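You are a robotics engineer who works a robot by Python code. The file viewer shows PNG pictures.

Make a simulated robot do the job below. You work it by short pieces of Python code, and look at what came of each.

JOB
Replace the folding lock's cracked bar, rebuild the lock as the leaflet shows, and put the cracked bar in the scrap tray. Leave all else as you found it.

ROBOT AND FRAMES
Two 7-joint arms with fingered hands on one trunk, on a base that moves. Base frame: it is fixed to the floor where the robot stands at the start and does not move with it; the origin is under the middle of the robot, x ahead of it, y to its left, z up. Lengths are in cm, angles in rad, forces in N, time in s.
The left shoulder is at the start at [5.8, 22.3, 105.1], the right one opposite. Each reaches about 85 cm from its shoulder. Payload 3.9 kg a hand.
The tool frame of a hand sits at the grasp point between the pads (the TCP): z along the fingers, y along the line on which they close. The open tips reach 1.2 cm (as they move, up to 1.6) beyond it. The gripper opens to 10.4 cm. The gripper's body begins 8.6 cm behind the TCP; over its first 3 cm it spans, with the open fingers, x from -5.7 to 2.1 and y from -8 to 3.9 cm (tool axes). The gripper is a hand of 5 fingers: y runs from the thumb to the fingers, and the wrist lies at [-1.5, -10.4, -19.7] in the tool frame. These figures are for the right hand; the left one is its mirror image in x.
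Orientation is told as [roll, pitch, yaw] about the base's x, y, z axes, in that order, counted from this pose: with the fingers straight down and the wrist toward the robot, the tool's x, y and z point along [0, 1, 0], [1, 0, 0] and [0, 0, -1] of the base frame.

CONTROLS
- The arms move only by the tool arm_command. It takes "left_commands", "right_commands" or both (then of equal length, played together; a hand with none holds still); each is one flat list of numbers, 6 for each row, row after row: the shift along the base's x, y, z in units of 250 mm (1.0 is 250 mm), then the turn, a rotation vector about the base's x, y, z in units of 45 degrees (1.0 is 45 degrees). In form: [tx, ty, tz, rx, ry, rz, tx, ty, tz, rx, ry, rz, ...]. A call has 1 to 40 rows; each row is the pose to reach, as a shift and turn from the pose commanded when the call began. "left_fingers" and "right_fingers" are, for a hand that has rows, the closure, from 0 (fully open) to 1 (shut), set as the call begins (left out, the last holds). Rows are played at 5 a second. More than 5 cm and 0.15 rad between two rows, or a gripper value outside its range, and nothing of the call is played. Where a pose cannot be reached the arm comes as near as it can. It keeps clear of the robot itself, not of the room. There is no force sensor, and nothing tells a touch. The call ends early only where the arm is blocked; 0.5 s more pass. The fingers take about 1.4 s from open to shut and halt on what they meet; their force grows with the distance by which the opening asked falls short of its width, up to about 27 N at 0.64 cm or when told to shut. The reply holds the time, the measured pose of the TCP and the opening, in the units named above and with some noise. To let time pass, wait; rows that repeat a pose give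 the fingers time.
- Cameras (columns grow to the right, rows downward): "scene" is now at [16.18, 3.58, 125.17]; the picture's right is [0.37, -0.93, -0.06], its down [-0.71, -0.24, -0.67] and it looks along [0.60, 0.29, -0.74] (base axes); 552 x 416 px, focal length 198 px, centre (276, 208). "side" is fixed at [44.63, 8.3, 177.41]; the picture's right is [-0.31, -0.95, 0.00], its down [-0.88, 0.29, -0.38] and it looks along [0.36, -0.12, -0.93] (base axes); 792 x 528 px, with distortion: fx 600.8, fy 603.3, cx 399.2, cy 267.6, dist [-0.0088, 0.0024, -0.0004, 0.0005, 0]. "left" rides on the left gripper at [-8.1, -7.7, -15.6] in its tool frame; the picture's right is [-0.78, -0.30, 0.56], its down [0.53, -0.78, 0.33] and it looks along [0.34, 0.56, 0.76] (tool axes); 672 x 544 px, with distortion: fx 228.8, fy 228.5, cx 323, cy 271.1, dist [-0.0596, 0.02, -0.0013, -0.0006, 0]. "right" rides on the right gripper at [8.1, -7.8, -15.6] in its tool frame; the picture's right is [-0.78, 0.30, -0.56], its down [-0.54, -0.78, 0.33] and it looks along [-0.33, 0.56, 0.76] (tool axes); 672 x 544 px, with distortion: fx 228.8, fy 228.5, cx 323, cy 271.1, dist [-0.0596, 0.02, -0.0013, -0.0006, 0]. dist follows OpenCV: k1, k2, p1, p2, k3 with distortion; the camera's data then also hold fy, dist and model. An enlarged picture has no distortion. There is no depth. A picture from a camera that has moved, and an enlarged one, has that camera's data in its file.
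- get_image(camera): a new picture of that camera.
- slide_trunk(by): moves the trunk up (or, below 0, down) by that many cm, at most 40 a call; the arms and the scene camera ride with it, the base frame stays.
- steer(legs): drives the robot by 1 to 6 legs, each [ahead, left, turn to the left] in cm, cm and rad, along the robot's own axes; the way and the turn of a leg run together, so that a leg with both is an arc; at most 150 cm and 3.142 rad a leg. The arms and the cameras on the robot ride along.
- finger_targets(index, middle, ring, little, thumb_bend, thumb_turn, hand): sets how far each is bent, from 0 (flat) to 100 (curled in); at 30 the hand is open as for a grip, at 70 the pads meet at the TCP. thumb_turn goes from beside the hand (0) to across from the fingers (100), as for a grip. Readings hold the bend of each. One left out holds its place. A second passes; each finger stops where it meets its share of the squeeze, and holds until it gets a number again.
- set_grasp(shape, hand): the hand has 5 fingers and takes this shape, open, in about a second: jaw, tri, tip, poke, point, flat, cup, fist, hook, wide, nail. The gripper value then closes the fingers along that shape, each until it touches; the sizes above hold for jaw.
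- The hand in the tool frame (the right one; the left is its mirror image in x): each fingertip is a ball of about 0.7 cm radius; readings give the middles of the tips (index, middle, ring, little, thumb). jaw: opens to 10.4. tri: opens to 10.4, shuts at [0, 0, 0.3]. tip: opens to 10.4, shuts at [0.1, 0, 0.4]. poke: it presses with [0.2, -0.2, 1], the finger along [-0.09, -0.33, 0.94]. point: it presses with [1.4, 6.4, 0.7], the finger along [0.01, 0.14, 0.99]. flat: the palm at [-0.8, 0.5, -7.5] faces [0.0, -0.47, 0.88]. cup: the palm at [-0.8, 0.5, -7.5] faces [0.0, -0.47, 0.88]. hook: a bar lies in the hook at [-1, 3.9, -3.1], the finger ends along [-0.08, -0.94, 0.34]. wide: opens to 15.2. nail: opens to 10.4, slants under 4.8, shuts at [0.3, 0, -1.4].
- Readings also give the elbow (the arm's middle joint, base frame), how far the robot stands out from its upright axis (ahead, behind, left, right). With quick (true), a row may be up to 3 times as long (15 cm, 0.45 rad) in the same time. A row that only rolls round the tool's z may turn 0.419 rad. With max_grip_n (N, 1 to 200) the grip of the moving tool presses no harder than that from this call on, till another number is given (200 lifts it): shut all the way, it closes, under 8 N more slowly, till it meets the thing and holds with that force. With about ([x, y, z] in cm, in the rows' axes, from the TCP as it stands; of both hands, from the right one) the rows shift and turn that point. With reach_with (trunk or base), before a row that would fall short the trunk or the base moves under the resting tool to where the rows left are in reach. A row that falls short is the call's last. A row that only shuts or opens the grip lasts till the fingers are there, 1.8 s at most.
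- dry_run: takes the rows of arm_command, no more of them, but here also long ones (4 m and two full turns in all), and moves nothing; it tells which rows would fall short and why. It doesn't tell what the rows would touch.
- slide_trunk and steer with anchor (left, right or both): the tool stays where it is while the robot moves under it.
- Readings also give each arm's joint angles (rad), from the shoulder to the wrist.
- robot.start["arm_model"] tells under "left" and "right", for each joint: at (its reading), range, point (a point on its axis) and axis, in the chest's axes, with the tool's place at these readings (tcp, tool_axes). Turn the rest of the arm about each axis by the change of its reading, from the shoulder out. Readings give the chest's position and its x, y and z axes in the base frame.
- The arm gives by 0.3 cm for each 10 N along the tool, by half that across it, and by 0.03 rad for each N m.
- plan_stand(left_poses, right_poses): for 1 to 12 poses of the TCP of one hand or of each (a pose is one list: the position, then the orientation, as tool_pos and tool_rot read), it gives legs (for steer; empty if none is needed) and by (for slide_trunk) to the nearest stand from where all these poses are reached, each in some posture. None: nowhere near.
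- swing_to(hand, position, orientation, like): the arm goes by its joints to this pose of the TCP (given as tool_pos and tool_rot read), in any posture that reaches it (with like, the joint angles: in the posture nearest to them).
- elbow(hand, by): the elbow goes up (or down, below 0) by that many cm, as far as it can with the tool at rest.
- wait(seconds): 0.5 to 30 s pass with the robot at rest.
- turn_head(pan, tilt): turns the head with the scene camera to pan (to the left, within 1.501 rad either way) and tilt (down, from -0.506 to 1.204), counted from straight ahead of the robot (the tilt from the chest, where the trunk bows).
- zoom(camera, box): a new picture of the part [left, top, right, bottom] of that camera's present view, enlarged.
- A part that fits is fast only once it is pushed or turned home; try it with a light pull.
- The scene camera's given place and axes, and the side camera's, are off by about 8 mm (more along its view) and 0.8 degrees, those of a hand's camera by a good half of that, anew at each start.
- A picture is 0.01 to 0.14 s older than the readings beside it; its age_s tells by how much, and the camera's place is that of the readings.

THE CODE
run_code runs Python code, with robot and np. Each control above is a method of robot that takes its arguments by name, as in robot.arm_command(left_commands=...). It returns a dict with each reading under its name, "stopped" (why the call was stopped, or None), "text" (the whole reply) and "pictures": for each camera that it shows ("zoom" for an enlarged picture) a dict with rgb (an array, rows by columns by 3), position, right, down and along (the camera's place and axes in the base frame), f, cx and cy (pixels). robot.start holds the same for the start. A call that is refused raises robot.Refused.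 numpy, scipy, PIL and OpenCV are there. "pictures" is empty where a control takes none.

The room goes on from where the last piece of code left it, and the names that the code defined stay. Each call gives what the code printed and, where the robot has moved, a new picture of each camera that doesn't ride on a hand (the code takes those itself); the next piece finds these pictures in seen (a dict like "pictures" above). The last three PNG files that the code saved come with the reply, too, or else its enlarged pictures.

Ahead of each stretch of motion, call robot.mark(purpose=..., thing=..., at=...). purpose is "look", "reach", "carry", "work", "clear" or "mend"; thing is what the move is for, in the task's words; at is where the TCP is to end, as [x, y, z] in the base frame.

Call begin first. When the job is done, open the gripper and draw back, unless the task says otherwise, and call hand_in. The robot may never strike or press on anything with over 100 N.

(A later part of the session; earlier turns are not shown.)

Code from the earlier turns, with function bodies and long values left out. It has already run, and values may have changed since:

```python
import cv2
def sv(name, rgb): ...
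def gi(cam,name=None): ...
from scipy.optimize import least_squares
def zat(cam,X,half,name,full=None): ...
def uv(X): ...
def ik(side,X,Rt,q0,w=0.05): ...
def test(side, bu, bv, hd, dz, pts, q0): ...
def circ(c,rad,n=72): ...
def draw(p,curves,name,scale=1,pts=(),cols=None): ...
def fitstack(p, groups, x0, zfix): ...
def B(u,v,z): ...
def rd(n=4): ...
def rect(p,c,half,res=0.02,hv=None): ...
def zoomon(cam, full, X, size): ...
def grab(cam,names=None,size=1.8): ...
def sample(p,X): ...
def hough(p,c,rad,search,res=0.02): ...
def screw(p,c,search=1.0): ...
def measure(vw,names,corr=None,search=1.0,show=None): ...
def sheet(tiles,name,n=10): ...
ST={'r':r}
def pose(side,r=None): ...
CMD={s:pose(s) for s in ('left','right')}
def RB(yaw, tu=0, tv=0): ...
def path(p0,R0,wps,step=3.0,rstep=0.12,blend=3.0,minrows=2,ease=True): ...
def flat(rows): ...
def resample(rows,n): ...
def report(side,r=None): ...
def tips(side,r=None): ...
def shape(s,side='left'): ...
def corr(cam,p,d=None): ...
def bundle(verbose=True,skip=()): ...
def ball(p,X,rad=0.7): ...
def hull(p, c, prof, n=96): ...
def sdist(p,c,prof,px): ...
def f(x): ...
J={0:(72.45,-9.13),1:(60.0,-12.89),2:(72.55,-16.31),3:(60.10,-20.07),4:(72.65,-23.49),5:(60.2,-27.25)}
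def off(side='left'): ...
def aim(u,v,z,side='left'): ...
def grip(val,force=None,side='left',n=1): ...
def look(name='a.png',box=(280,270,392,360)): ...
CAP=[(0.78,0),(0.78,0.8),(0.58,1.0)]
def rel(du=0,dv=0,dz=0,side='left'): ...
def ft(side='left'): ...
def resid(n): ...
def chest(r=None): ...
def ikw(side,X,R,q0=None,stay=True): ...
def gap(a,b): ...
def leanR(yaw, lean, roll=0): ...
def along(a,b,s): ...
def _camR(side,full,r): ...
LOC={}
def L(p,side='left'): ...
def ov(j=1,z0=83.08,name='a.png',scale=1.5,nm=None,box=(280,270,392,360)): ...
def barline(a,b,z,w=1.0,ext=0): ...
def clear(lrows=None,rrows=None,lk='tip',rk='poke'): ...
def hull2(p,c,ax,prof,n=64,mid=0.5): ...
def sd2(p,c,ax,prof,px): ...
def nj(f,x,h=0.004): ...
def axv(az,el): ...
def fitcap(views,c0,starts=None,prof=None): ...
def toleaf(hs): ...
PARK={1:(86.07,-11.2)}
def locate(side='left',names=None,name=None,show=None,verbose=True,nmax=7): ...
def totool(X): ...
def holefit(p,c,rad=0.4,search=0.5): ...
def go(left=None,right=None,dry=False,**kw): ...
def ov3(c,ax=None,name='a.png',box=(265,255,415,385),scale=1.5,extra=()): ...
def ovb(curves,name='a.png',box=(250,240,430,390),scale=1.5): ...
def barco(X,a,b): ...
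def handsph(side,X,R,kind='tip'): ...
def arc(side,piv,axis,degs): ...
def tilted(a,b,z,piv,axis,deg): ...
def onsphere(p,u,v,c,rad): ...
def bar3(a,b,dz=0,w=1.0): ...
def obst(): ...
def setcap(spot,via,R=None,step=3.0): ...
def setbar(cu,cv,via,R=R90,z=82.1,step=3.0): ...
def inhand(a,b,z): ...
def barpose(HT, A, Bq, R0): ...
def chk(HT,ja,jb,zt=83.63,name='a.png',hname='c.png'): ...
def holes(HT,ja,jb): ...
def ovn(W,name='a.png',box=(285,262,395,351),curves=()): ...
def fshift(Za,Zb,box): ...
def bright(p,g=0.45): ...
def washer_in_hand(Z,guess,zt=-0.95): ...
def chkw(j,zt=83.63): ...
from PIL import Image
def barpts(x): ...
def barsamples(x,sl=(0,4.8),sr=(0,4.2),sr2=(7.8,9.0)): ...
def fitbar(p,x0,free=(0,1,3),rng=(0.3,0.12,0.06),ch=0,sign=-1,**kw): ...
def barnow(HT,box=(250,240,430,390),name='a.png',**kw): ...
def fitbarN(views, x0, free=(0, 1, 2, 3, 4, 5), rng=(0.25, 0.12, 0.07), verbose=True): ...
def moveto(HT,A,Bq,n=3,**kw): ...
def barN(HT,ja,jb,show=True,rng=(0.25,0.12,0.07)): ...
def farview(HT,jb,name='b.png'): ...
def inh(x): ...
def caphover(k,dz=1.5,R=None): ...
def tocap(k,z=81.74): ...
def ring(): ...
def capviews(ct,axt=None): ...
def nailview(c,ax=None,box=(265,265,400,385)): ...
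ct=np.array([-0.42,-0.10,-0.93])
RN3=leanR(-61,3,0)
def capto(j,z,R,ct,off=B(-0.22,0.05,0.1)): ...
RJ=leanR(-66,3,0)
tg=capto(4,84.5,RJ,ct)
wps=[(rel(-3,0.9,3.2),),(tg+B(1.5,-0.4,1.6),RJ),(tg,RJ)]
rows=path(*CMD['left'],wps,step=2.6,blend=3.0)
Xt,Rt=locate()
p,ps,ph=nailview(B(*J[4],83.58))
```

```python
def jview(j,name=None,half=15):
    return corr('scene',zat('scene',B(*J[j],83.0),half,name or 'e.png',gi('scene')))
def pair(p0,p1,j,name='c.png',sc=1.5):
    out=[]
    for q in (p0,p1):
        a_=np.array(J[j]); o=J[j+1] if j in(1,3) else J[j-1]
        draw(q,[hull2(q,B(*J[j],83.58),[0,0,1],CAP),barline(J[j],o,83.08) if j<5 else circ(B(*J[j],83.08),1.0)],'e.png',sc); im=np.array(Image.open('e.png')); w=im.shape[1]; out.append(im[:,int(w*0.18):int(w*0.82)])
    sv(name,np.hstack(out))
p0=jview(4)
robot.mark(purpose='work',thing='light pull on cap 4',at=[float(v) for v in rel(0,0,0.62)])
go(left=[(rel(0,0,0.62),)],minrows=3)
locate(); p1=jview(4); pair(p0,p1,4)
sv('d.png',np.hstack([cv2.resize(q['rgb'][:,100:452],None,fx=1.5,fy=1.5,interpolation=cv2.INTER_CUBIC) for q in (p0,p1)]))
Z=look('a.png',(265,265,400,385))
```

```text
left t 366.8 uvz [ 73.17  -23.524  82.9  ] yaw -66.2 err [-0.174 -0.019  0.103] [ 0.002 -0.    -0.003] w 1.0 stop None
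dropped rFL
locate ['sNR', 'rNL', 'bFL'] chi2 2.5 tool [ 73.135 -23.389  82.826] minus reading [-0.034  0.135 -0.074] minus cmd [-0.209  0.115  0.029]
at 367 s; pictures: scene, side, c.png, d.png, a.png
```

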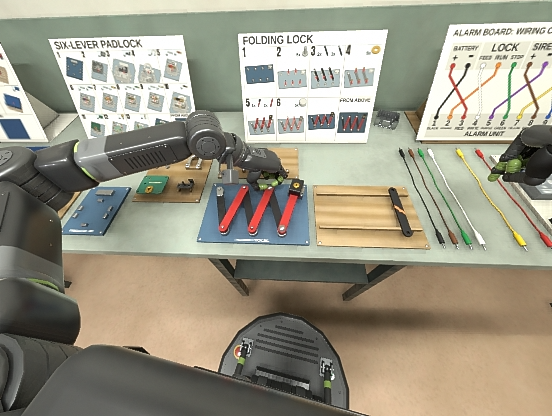

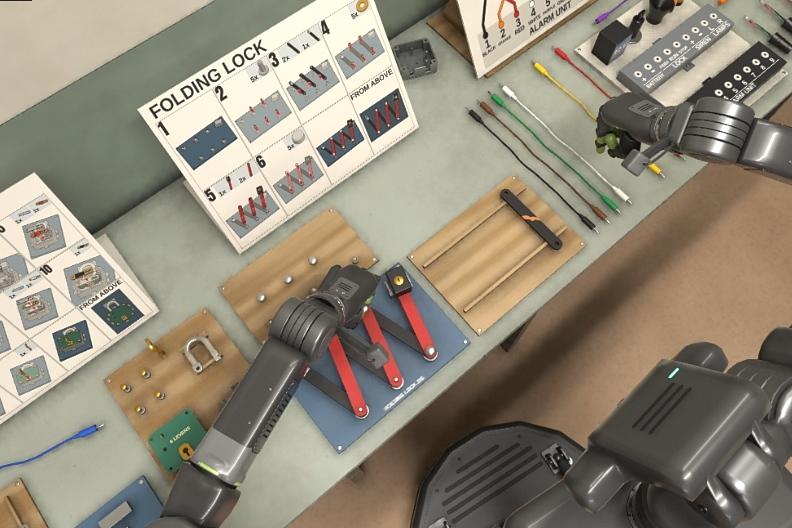

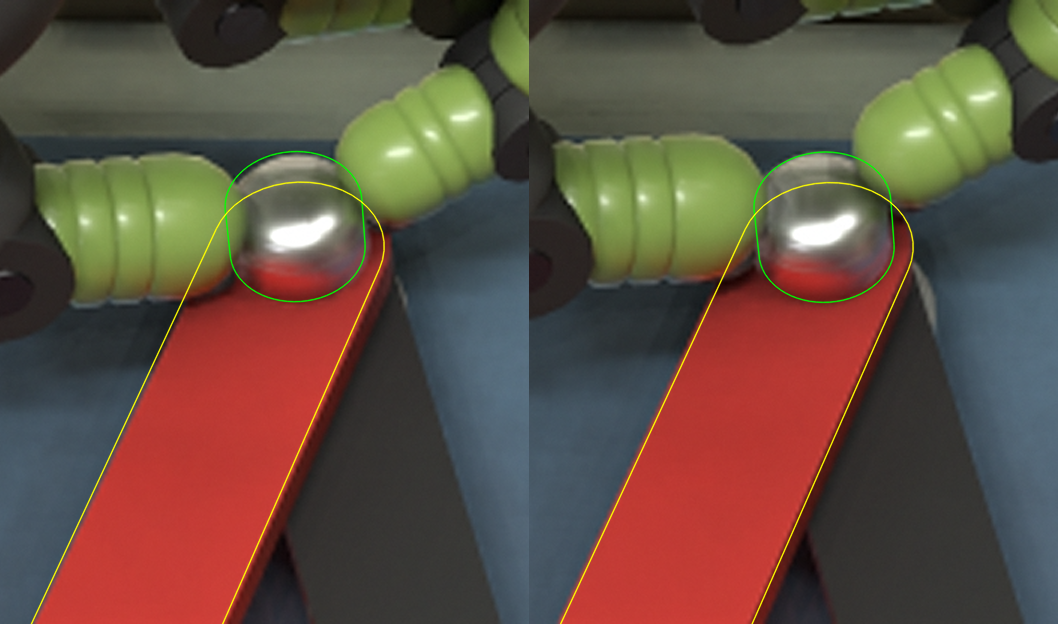

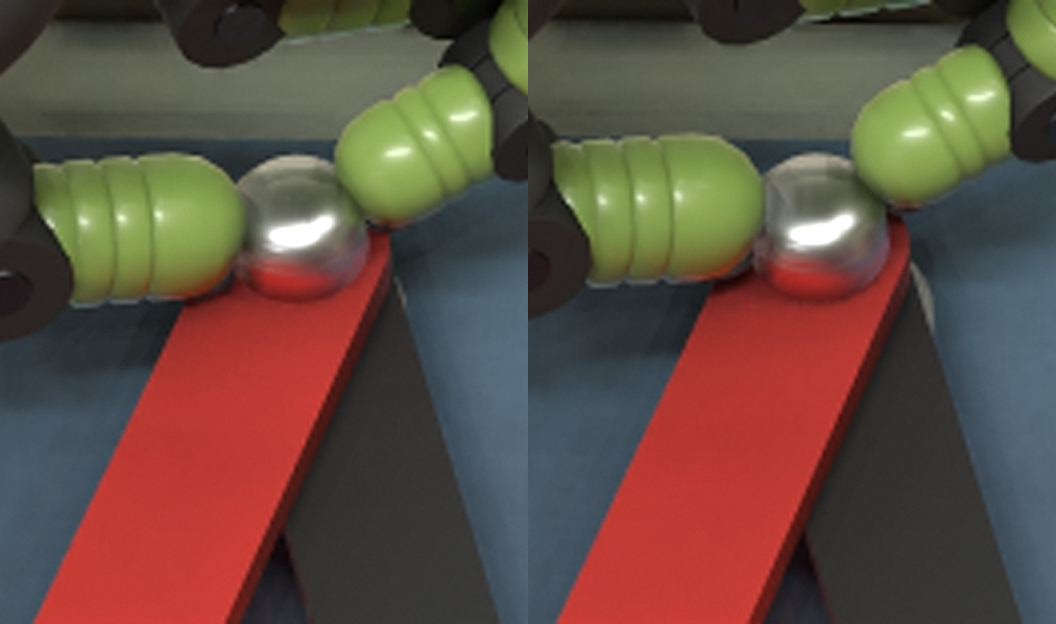

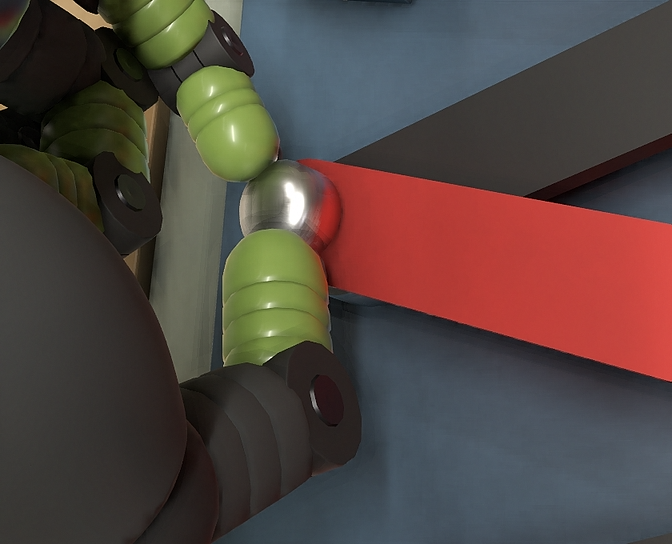

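```python
robot.mark(purpose='clear',thing='cap 4',at=[float(v) for v in rel(0,0,1.5)])
go(left=[(rel(),)],minrows=1,lf=0.79)
mN=np.array([-0.34,-0.06,-1.42]); OFFN=B(-0.24,0.04,0.1)
def nailhover(k,dz=0.8,R=RN3): return B(*PARK[k],81.43+dz)-R@mN-OFFN
PARK[3]=(86.05,-22.15); tg=nailhover(3)
robot.mark(purpose='reach',thing='cap 3 on the parts board',at=[float(v) for v in nailhover(3,0)])
rows=path(*CMD['left'],[(rel(0.6,0,2.2),),(tg+B(-2.0,0,3.0),RN3),(tg+B(0,0,1.0),RN3),(tg,RN3)],step=2.8,blend=2.0); print(np.array([uv(CMD['left'][0]+r[:3]) for r in rows]).round(2))
go(left=rows)
p,ps,ph=nailview(B(*PARK[3],81.08)); print(ST['r']['left_fingertips'])
def capsheet(js,name='b.png'):
    Hf=gi('scene'); S=gi('side'); top=[];bot=[]
    for j in js:
        q=corr('scene',zat('scene',B(*J[j],83.3),12,'e.png',Hf)); top.append(q['rgb'][28:388,96:456])
        q=corr('side',zat('side',B(*J[j],83.3),20,'e.png',S)); bot.append(q['rgb'][82:442,216:576])
    sv(name,np.vstack([np.hstack(top),np.hstack(bot)]))
capsheet([3,4,5])
```

```text
left t 368.1 uvz [ 73.185 -23.541  82.94 ] yaw -66.2 err [-0.159 -0.036  0.143] [ 0.002 -0.    -0.003] w 2.15 stop None
[[ 73.56 -23.5   83.58]
 [ 74.86 -23.38  84.78]
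 [ 77.53 -23.05  84.57]
 [ 80.19 -22.71  84.25]
 [ 82.85 -22.37  83.93]
 [ 85.34 -22.15  82.99]
 [ 86.58 -22.14  81.52]
 [ 86.65 -22.14  80.72]]
left t 370.2 uvz [ 86.541 -22.037  80.76 ] yaw -60.9 err [-0.112  0.105  0.045] [0.006 0.004 0.001] w 2.16 stop None
locate ['bNR', 'sFR', 'rFL', 'bFL', 'bFR'] chi2 5.2 tool [ 86.426 -21.959  80.726] minus reading [-0.115  0.078 -0.034] minus cmd [-0.227  0.184  0.011]
index [ 87.143 -23.604  82.139] thumb [ 85.133 -20.406  82.094] mid [ 86.138 -22.005  82.117] cap in tool rel mid [-0.15  0.04  1.04] gap 3.78
[[-0.17, 1.85, -1.33], [0.94, -0.44, -4.72], [2.53, -0.69, -5.49], [3.69, -0.75, -6.3], [-0.37, -1.92, -1.46]]
at 370 s; pictures: scene, side, c.png, e.png, b.png
```

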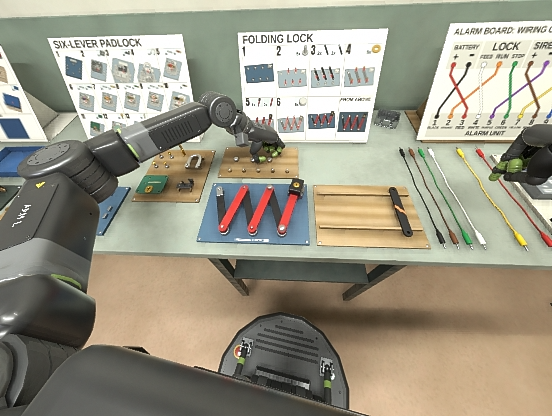

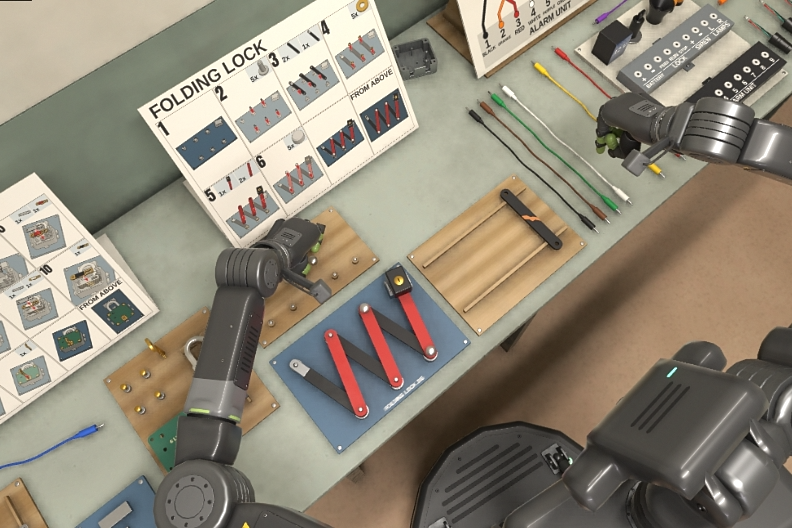

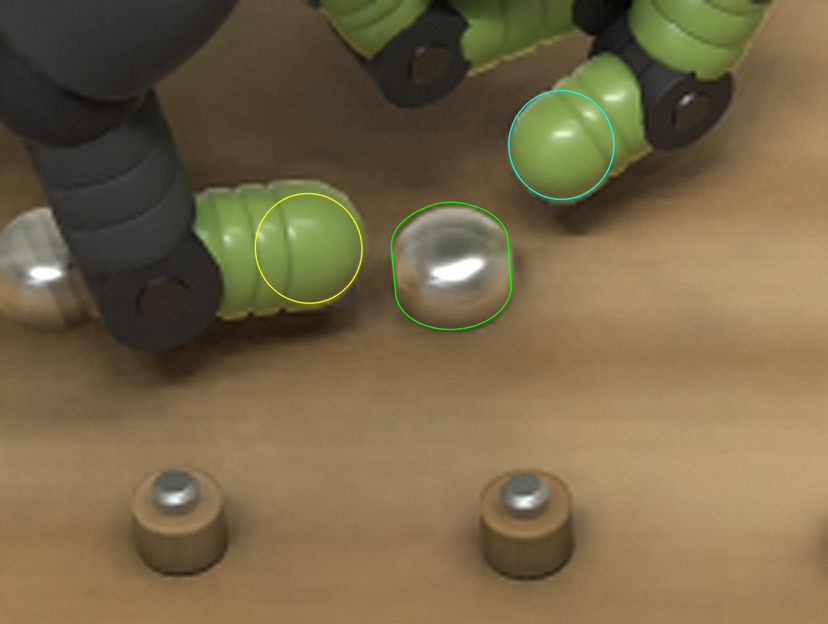

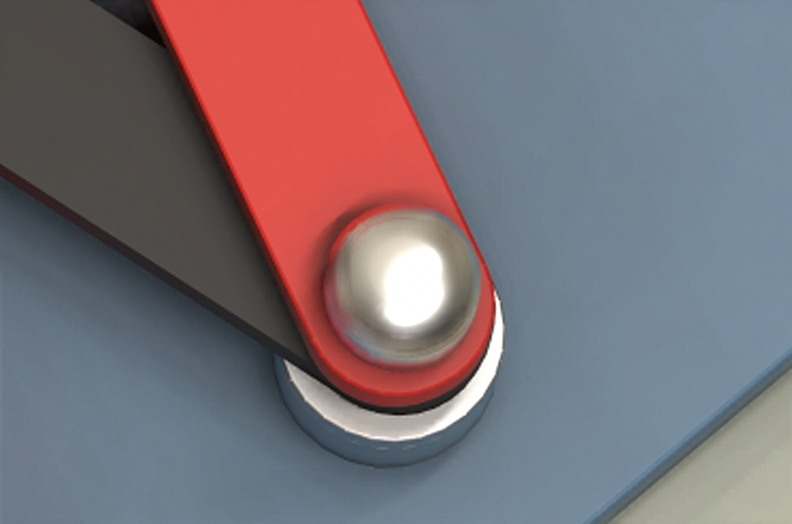

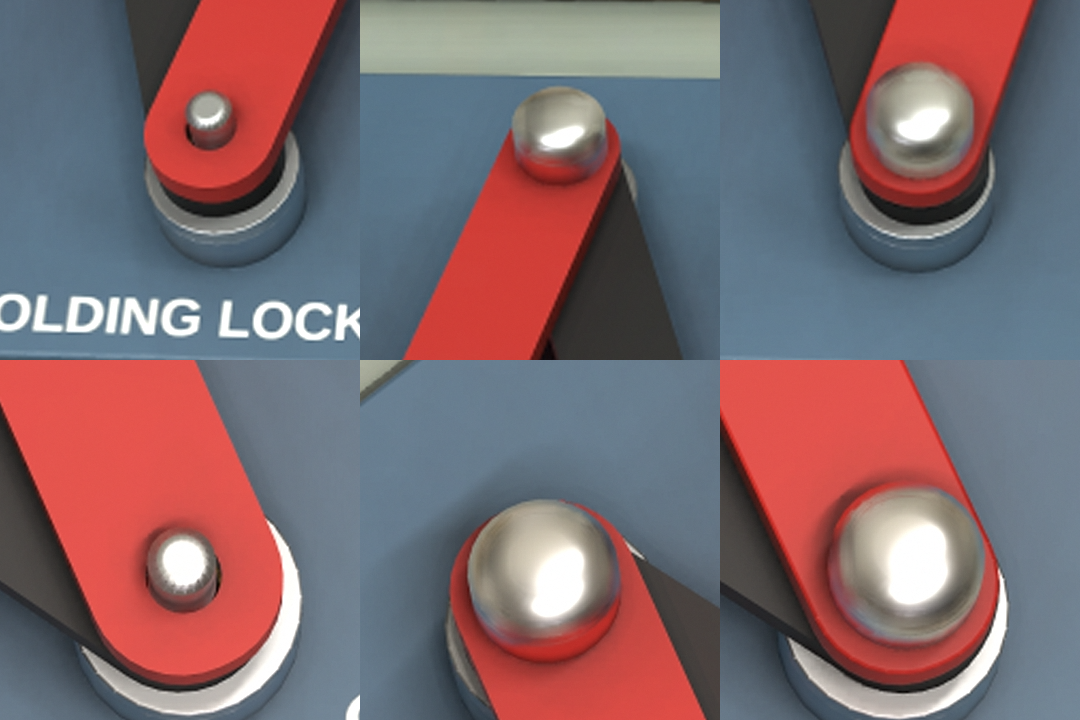

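```python
def nailpick(k,zt=81.43):
    Xt,Rt=LOC['left_tool']; m=Xt+Rt@mN; t=B(*PARK[k],zt)
    off=(Xt-CMD['left'][0])[2]
    d=t-m; d[2]+=off-0.12
    go(left=[(CMD['left'][0]+d,)],minrows=3); Xt,Rt=locate(); print('mid',uv(Xt+Rt@mN))
    go(left=[(rel(),)],minrows=1,lf=1.0,grip=5); print(ST['r']['left_fingertips'])
    return nailview(B(*PARK[k],81.08))
p,ps,ph=nailpick(3)
```

```text
left t 371.3 uvz [ 86.482 -22.218  79.88 ] yaw -60.9 err [-0.156  0.058 -0.015] [0.006 0.003 0.001] w 2.16 stop None
locate ['bNR', 'sFR', 'rFL', 'bFR', 'bFL'] chi2 2.0 tool [ 86.34  -22.197  79.937] minus reading [-0.142  0.021  0.057] minus cmd [-0.298  0.08   0.042]
mid [ 85.978 -22.255  81.352]
left t 372.6 uvz [ 86.452 -22.239  80.13 ] yaw -60.9 err [-0.186  0.038  0.235] [0.006 0.003 0.001] w 1.0 stop None
[[-0.26, 1.22, -1.32], [0.93, -0.44, -5.27], [2.4, -0.77, -6.01], [3.47, -0.65, -6.58], [-0.3, -1.43, -1.47]]
locate ['bNR', 'sFR', 'rFL', 'bFR', 'bFL'] chi2 2.3 tool [ 86.346 -22.131  79.991] minus reading [-0.107  0.108 -0.139] minus cmd [-0.292  0.146  0.095]
index [ 86.677 -23.268  81.367] thumb [ 85.351 -20.969  81.389] mid [ 86.014 -22.119  81.378] cap in tool rel mid [0.02 0.03 0.3 ] gap 2.65
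at 373 s; pictures: scene, side, a.png, b.png, c.png
```

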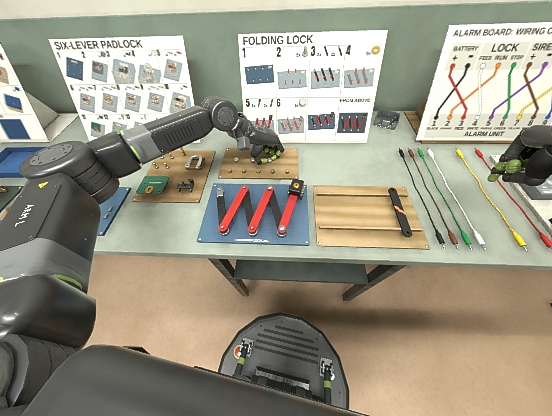

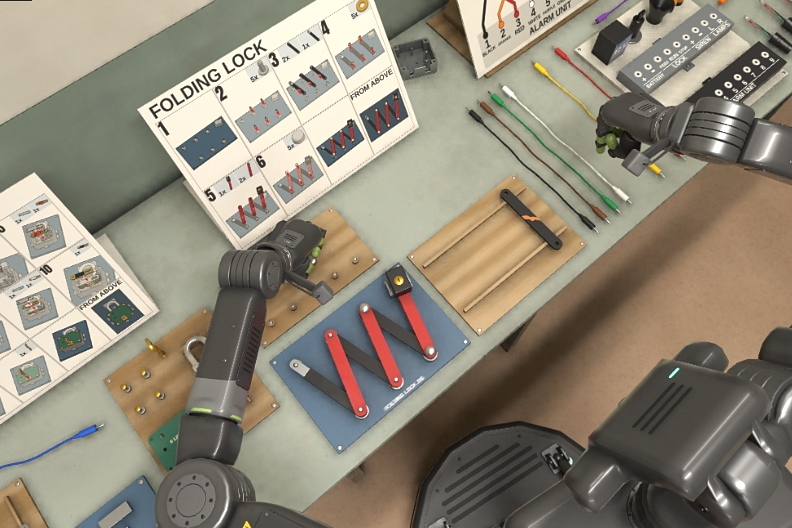

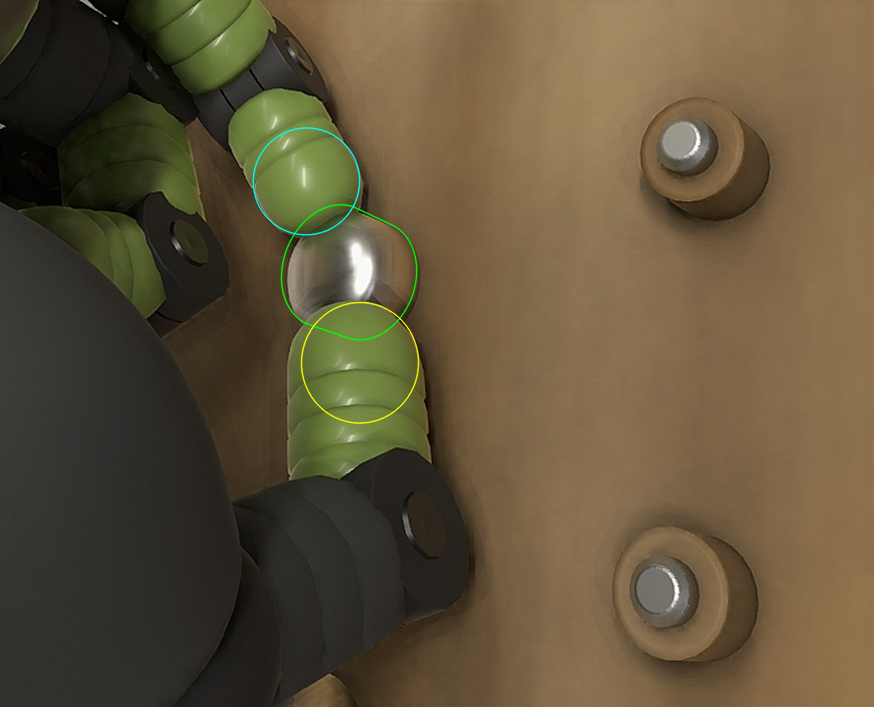

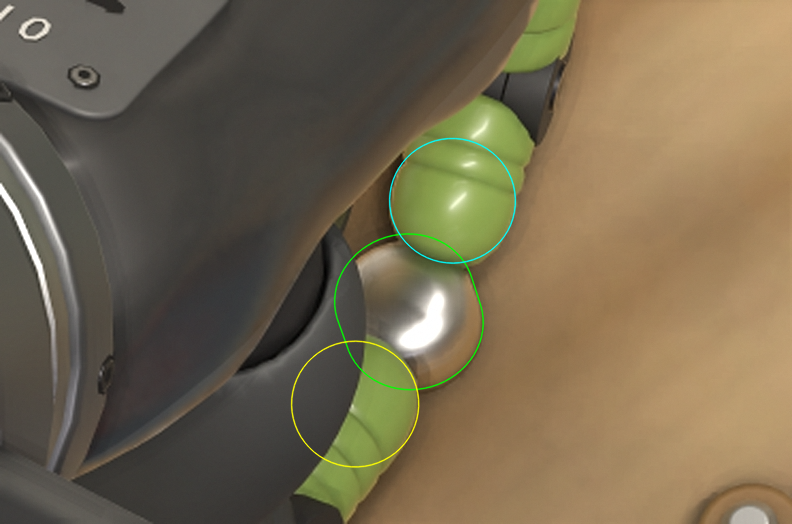

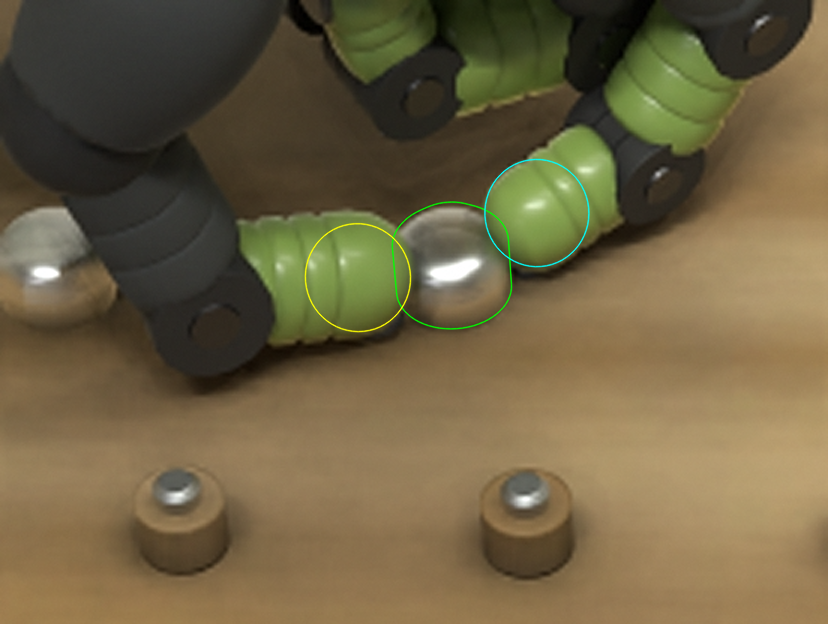

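```python
Xt,Rt=LOC['left_tool']; ct=Rt.T@(B(*PARK[3],81.08)-Xt)+np.array([0,0,0.17]); print(ct)
RJ=leanR(-88,3,0); tg=capto(3,84.5,RJ,ct,B(-0.25,0.03,0.05))
robot.mark(purpose='carry',thing='cap 3 onto its pin',at=[float(v) for v in tg-np.array([0,0,0.85])])
r1=np.zeros((2,6)); r1[:,2]=[0.7,1.5]
p1_=CMD['left'][0]+r1[-1,:3]
r2=path(p1_,CMD['left'][1],[(p1_+B(-3,0.2,3.7),),(tg+B(2.0,0,1.8),RJ),(tg,RJ)],step=2.8,blend=3.0,ease=True); r2[:,:3]+=r1[-1,:3]
rows=np.vstack([r1,r2]); print(np.array([uv(CMD['left'][0]+r[:3]) for r in rows]).round(2))
go(left=rows)
Xt,Rt=locate(); p,ps,ph=nailview(Xt+Rt@ct); print(uv(Xt+Rt@ct),J[3]); print(ST['r']['left_fingertips'])
```

```text
[-0.265 -0.074 -0.925]
[[ 86.64 -22.28  80.6 ]
 [ 86.64 -22.28  81.4 ]
 [ 86.16 -22.24  81.99]
 [ 85.   -22.17  83.4 ]
 [ 82.92 -22.01  84.81]
 [ 80.42 -21.79  85.13]
 [ 77.89 -21.57  85.16]
 [ 75.36 -21.34  85.19]
 [ 72.82 -21.12  85.22]
 [ 70.29 -20.89  85.24]
 [ 67.76 -20.67  85.27]
 [ 65.22 -20.44  85.3 ]
 [ 62.71 -20.25  85.01]
 [ 61.19 -20.21  84.04]
 [ 60.62 -20.21  83.53]]
left t 376.5 uvz [ 60.341 -20.249  83.74 ] yaw -87.9 err [-0.278 -0.036  0.21 ] [0.005 0.002 0.001] w 0.93 stop None
locate ['sNR', 'rNL'] chi2 1.3 tool [ 60.367 -20.214  83.676] minus reading [ 0.026  0.035 -0.064] minus cmd [-0.251 -0.001  0.146]
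locate ['sNR', 'rNL'] chi2 1.3 tool [ 60.367 -20.216  83.676] minus reading [ 0.026  0.034 -0.064] minus cmd [-0.251 -0.002  0.146]
index [ 60.14  -21.224  84.946] thumb [ 60.018 -18.727  85.075] mid [ 60.079 -19.975  85.01 ] cap in tool rel mid [0.02 0.11 0.42] gap 2.5
[ 60.099 -20.104  84.597] (60.1, -20.07)
[[-0.26, 1.06, -1.22], [0.85, -0.31, -5.68], [2.52, -0.48, -6.39], [3.71, -0.58, -6.91], [-0.3, -1.43, -1.47]]
at 377 s; pictures: scene, side, a.png, b.png, c.png
```

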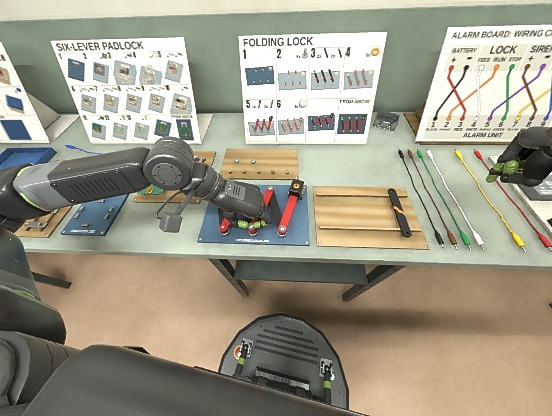

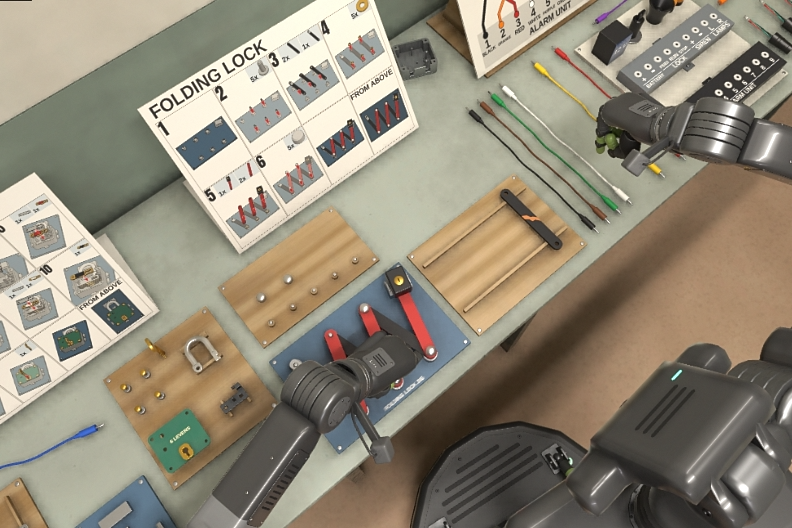

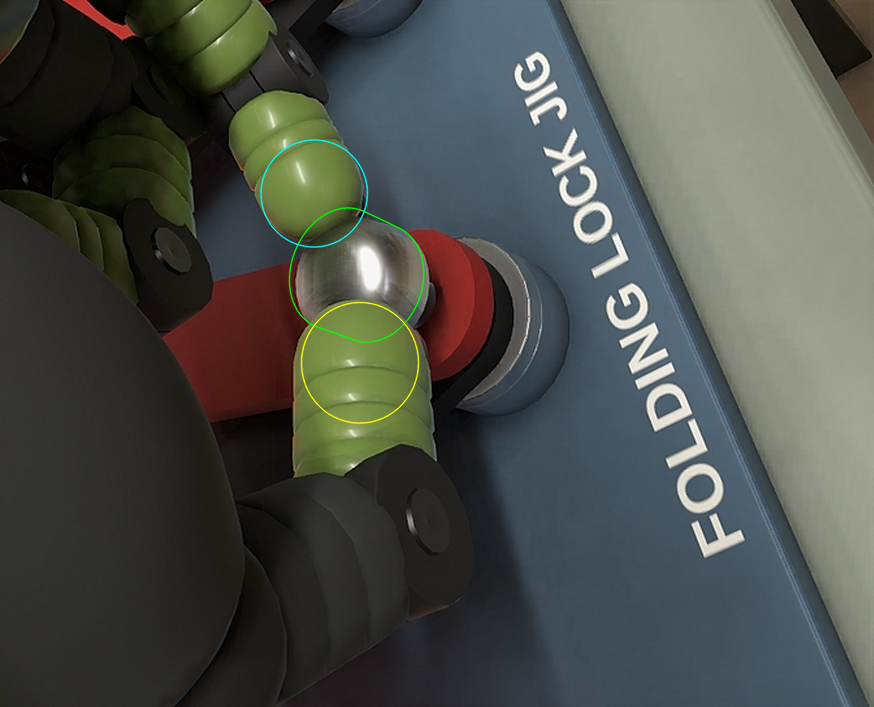

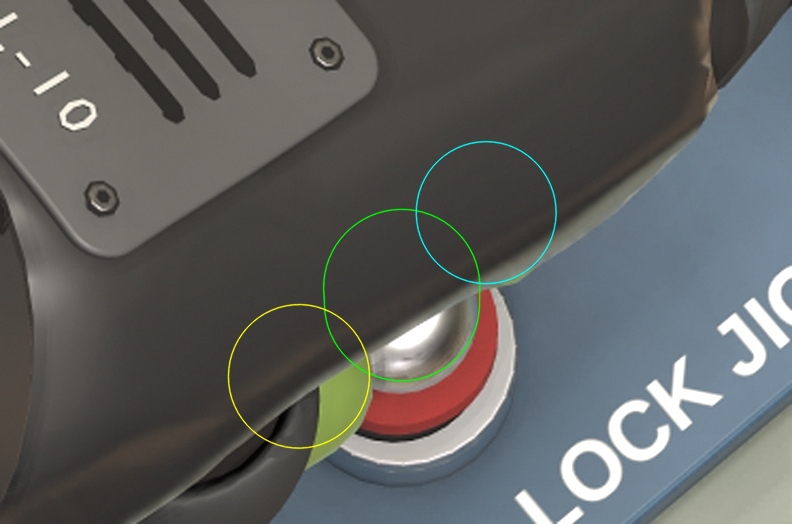

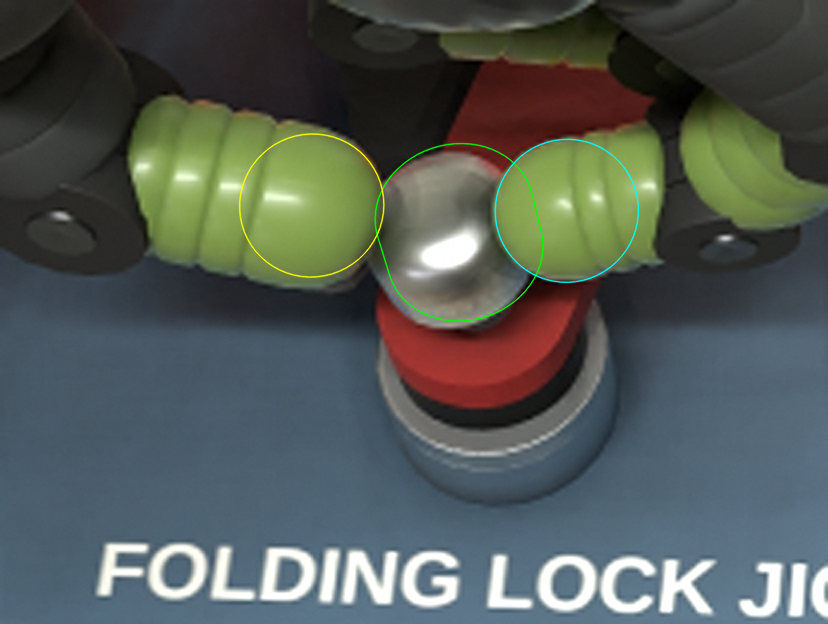

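```python
VV=[(ph,np.array([(455,153),(410,163),(385,195),(371,250),(385,292),(410,317),(452,329),(490,320),(520,295),(533,275)])/1.5),(ps,np.array([(405,393),(375,385),(440,385),(465,360),(479,325),(480,295)],float)),(p,np.array([(296,280),(301,255),(301,305),(429,285),(422,250),(400,228),(375,215),(422,315)])/1.3)]
CAP2=[(0.78,0),(0.78,0.62),(0.74,0.78),(0.64,0.92),(0.48,1.0)]
def capfit(VV,c0):
    o=fitcap(VV,c0,starts=[(a_,np.radians(80)) for a_ in np.radians([0,120,240])],prof=CAP2); r_,x_=o[0]; c=x_[:3]; ax=axv(*x_[3:])
    print('rms',round(r_,3),'centre',uv(c),'axis',uv(ax),'mouth',uv(c-0.5*ax))
    f=lambda x:np.concatenate([sd2(q,x,np.array([0,0,1.]),CAP2,px) for q,px in VV]); s=least_squares(f,c,jac=lambda x:nj(f,x)); print('upright: rms',np.sqrt(np.mean(s.fun**2)).round(3),uv(s.x))
    return c,ax,s.x
c,ax,cu=capfit(VV,Xt+Rt@ct)
for q,nm,sc in ((p,'a.png',1.3),(ph,'c.png',1.5)): draw(q,[hull2(q,c,ax,CAP2),circ(B(*J[3],83.63),0.24),barline(J[3],J[4],83.08)],nm,sc)
```

```text
rms 0.02 centre [ 60.016 -20.038  84.607] axis [ 0.006 -0.004  1.   ] mouth [ 60.014 -20.036  84.107]
upright: rms 0.02 [ 60.015 -20.037  84.609]
at 377 s; pictures: a.png, c.png
```

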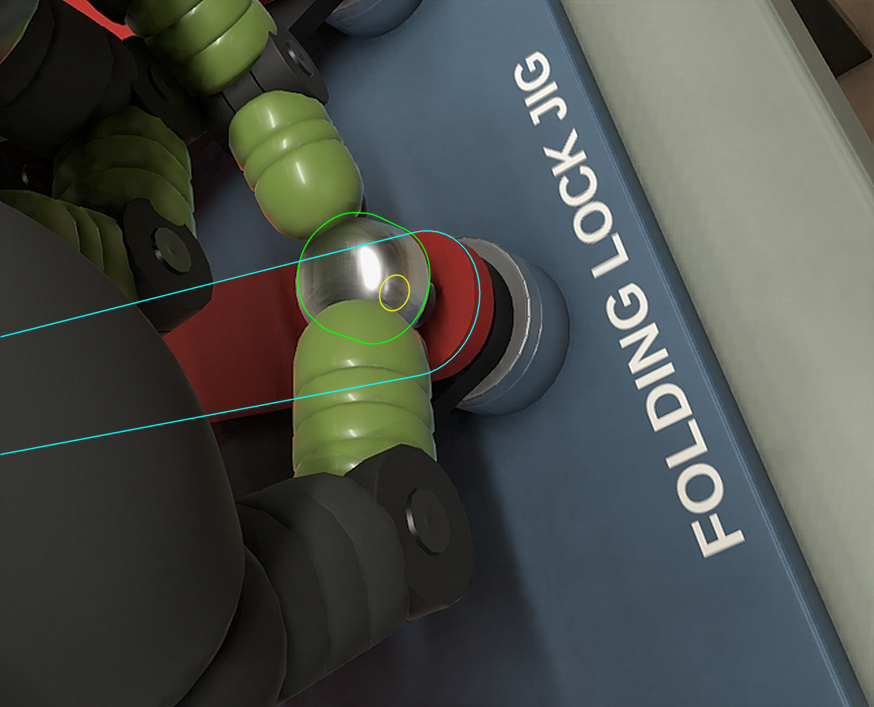

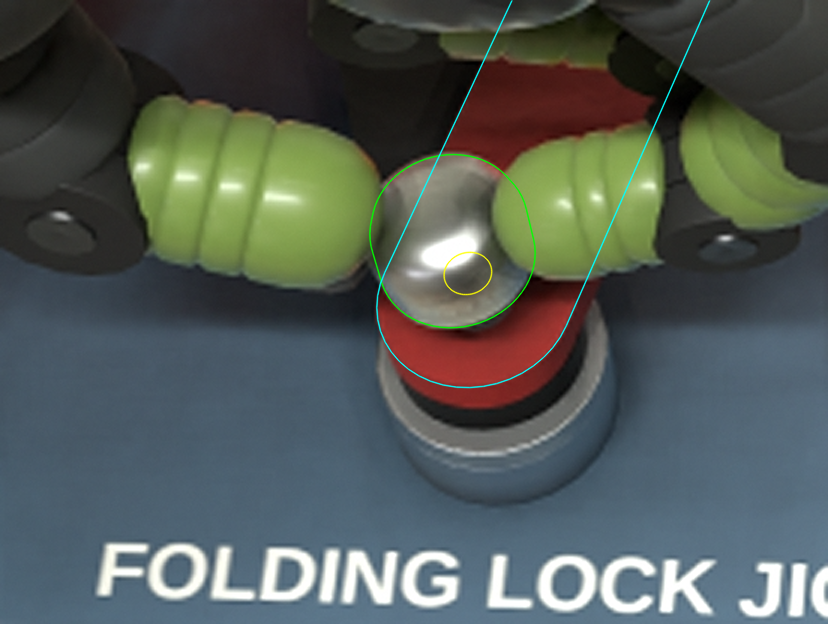

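```python
ct=Rt.T@(cu-Xt); print(ct)
go(left=[(rel(0.08,-0.04,-0.3),),(rel(0.08,-0.04,-0.92),)],minrows=4,blend=0.1)
CAP=CAP2
Xt,Rt=locate(); p,ps,ph=nailview(Xt+Rt@ct); print(uv(Xt+Rt@ct),J[3]); print(ST['r']['left_fingertips'])
```

```text
[-0.347 -0.144 -0.94 ]
left t 377.5 uvz [ 60.577 -20.415  82.94 ] yaw -87.9 err [-0.121 -0.161  0.33 ] [0.005 0.002 0.001] w 0.94 stop None
locate ['sNR', 'rNL'] chi2 1.0 tool [ 60.553 -20.287  82.856] minus reading [-0.024  0.128 -0.084] minus cmd [-0.146 -0.033  0.246]
locate ['sNR', 'rNL'] chi2 1.0 tool [ 60.553 -20.286  82.856] minus reading [-0.025  0.129 -0.084] minus cmd [-0.146 -0.033  0.246]
index [ 60.256 -21.295  84.318] thumb [ 60.203 -18.795  84.252] mid [ 60.23  -20.045  84.285] cap in tool rel mid [-0.03  0.04  0.5 ] gap 2.5
[ 60.2   -20.108  83.788] (60.1, -20.07)
[[-0.33, 1.07, -1.41], [0.85, -0.31, -5.68], [2.52, -0.48, -6.39], [3.71, -0.58, -6.91], [-0.3, -1.43, -1.47]]
at 378 s; pictures: scene, side, a.png, b.png, c.png
```

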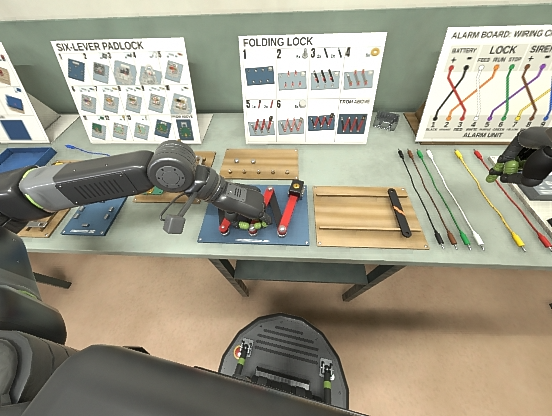

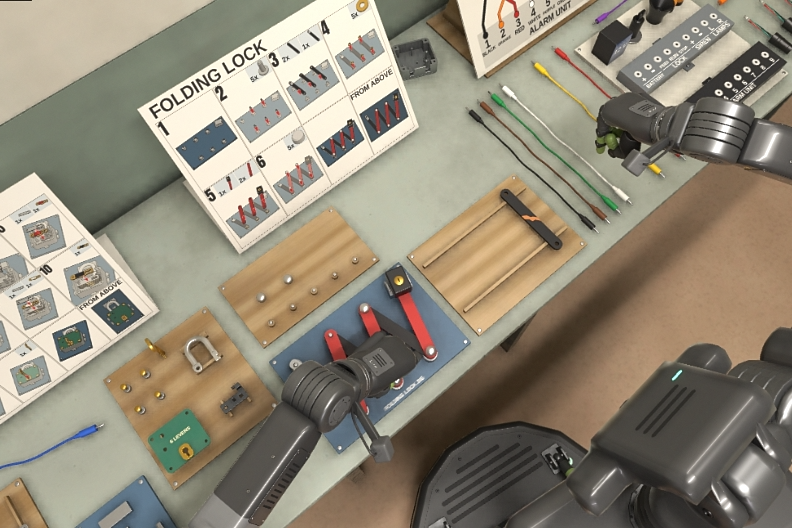

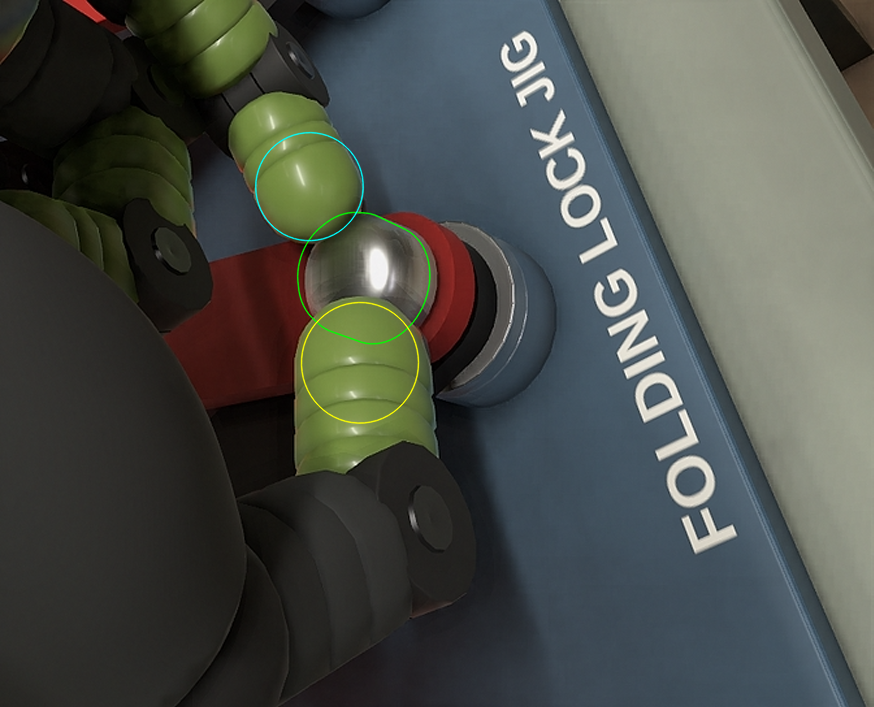

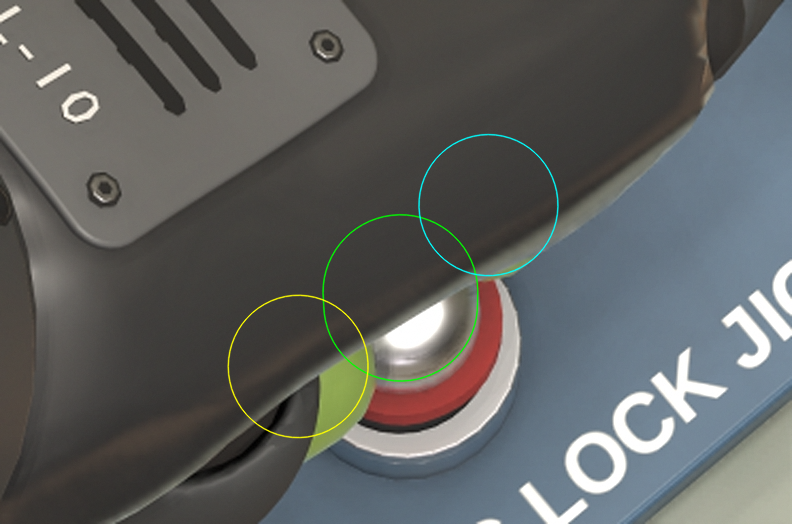

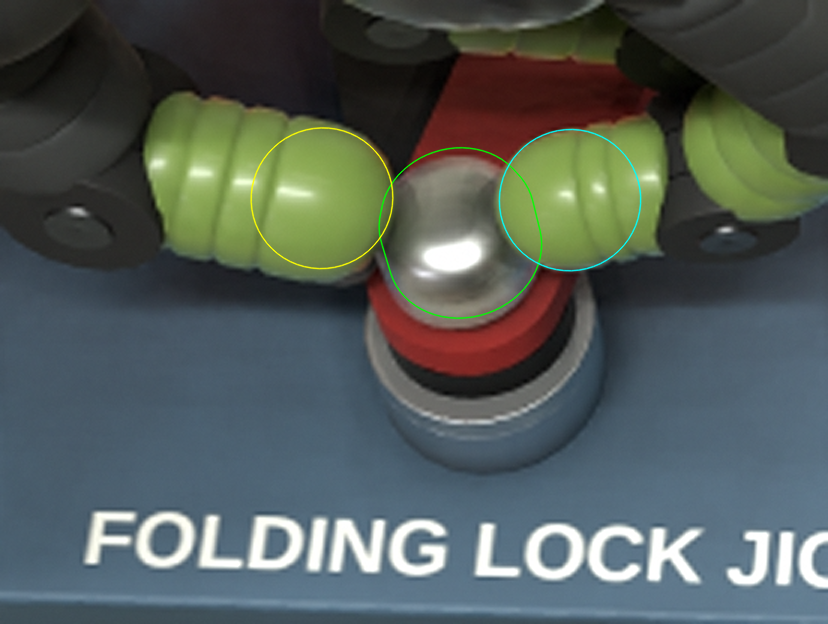

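```python
robot.mark(purpose='work',thing='press cap 3 home',at=[float(v) for v in rel(-0.07,0,-0.4)])
pb=jview(3)
go(left=[(rel(-0.07,0.02,-0.66),)],minrows=3)
Xt,Rt=locate(); print('mid',uv(Xt+Rt@mN)); p0=jview(3); pair(pb,p0,3)
sv('d.png',np.hstack([cv2.resize(q['rgb'][:,100:452],None,fx=1.5,fy=1.5,interpolation=cv2.INTER_CUBIC) for q in (pb,p0)]))
p=L(look('a.png',(300,295,380,360))); draw(p,[hull2(p,B(*J[3],83.58),[0,0,1],CAP)],'a.png',1.2)
```

```text
left t 378.6 uvz [ 60.495 -20.49   82.46 ] yaw -87.9 err [-0.134 -0.257  0.51 ] [-0.001 -0.002  0.001] w 1.08 stop None
locate ['sNR', 'rNL'] chi2 0.5 tool [ 60.393 -20.303  82.333] minus reading [-0.102  0.188 -0.127] minus cmd [-0.236 -0.069  0.383]
mid [ 60.046 -20.178  83.747]
at 381 s; pictures: scene, side, c.png, d.png, a.png
```

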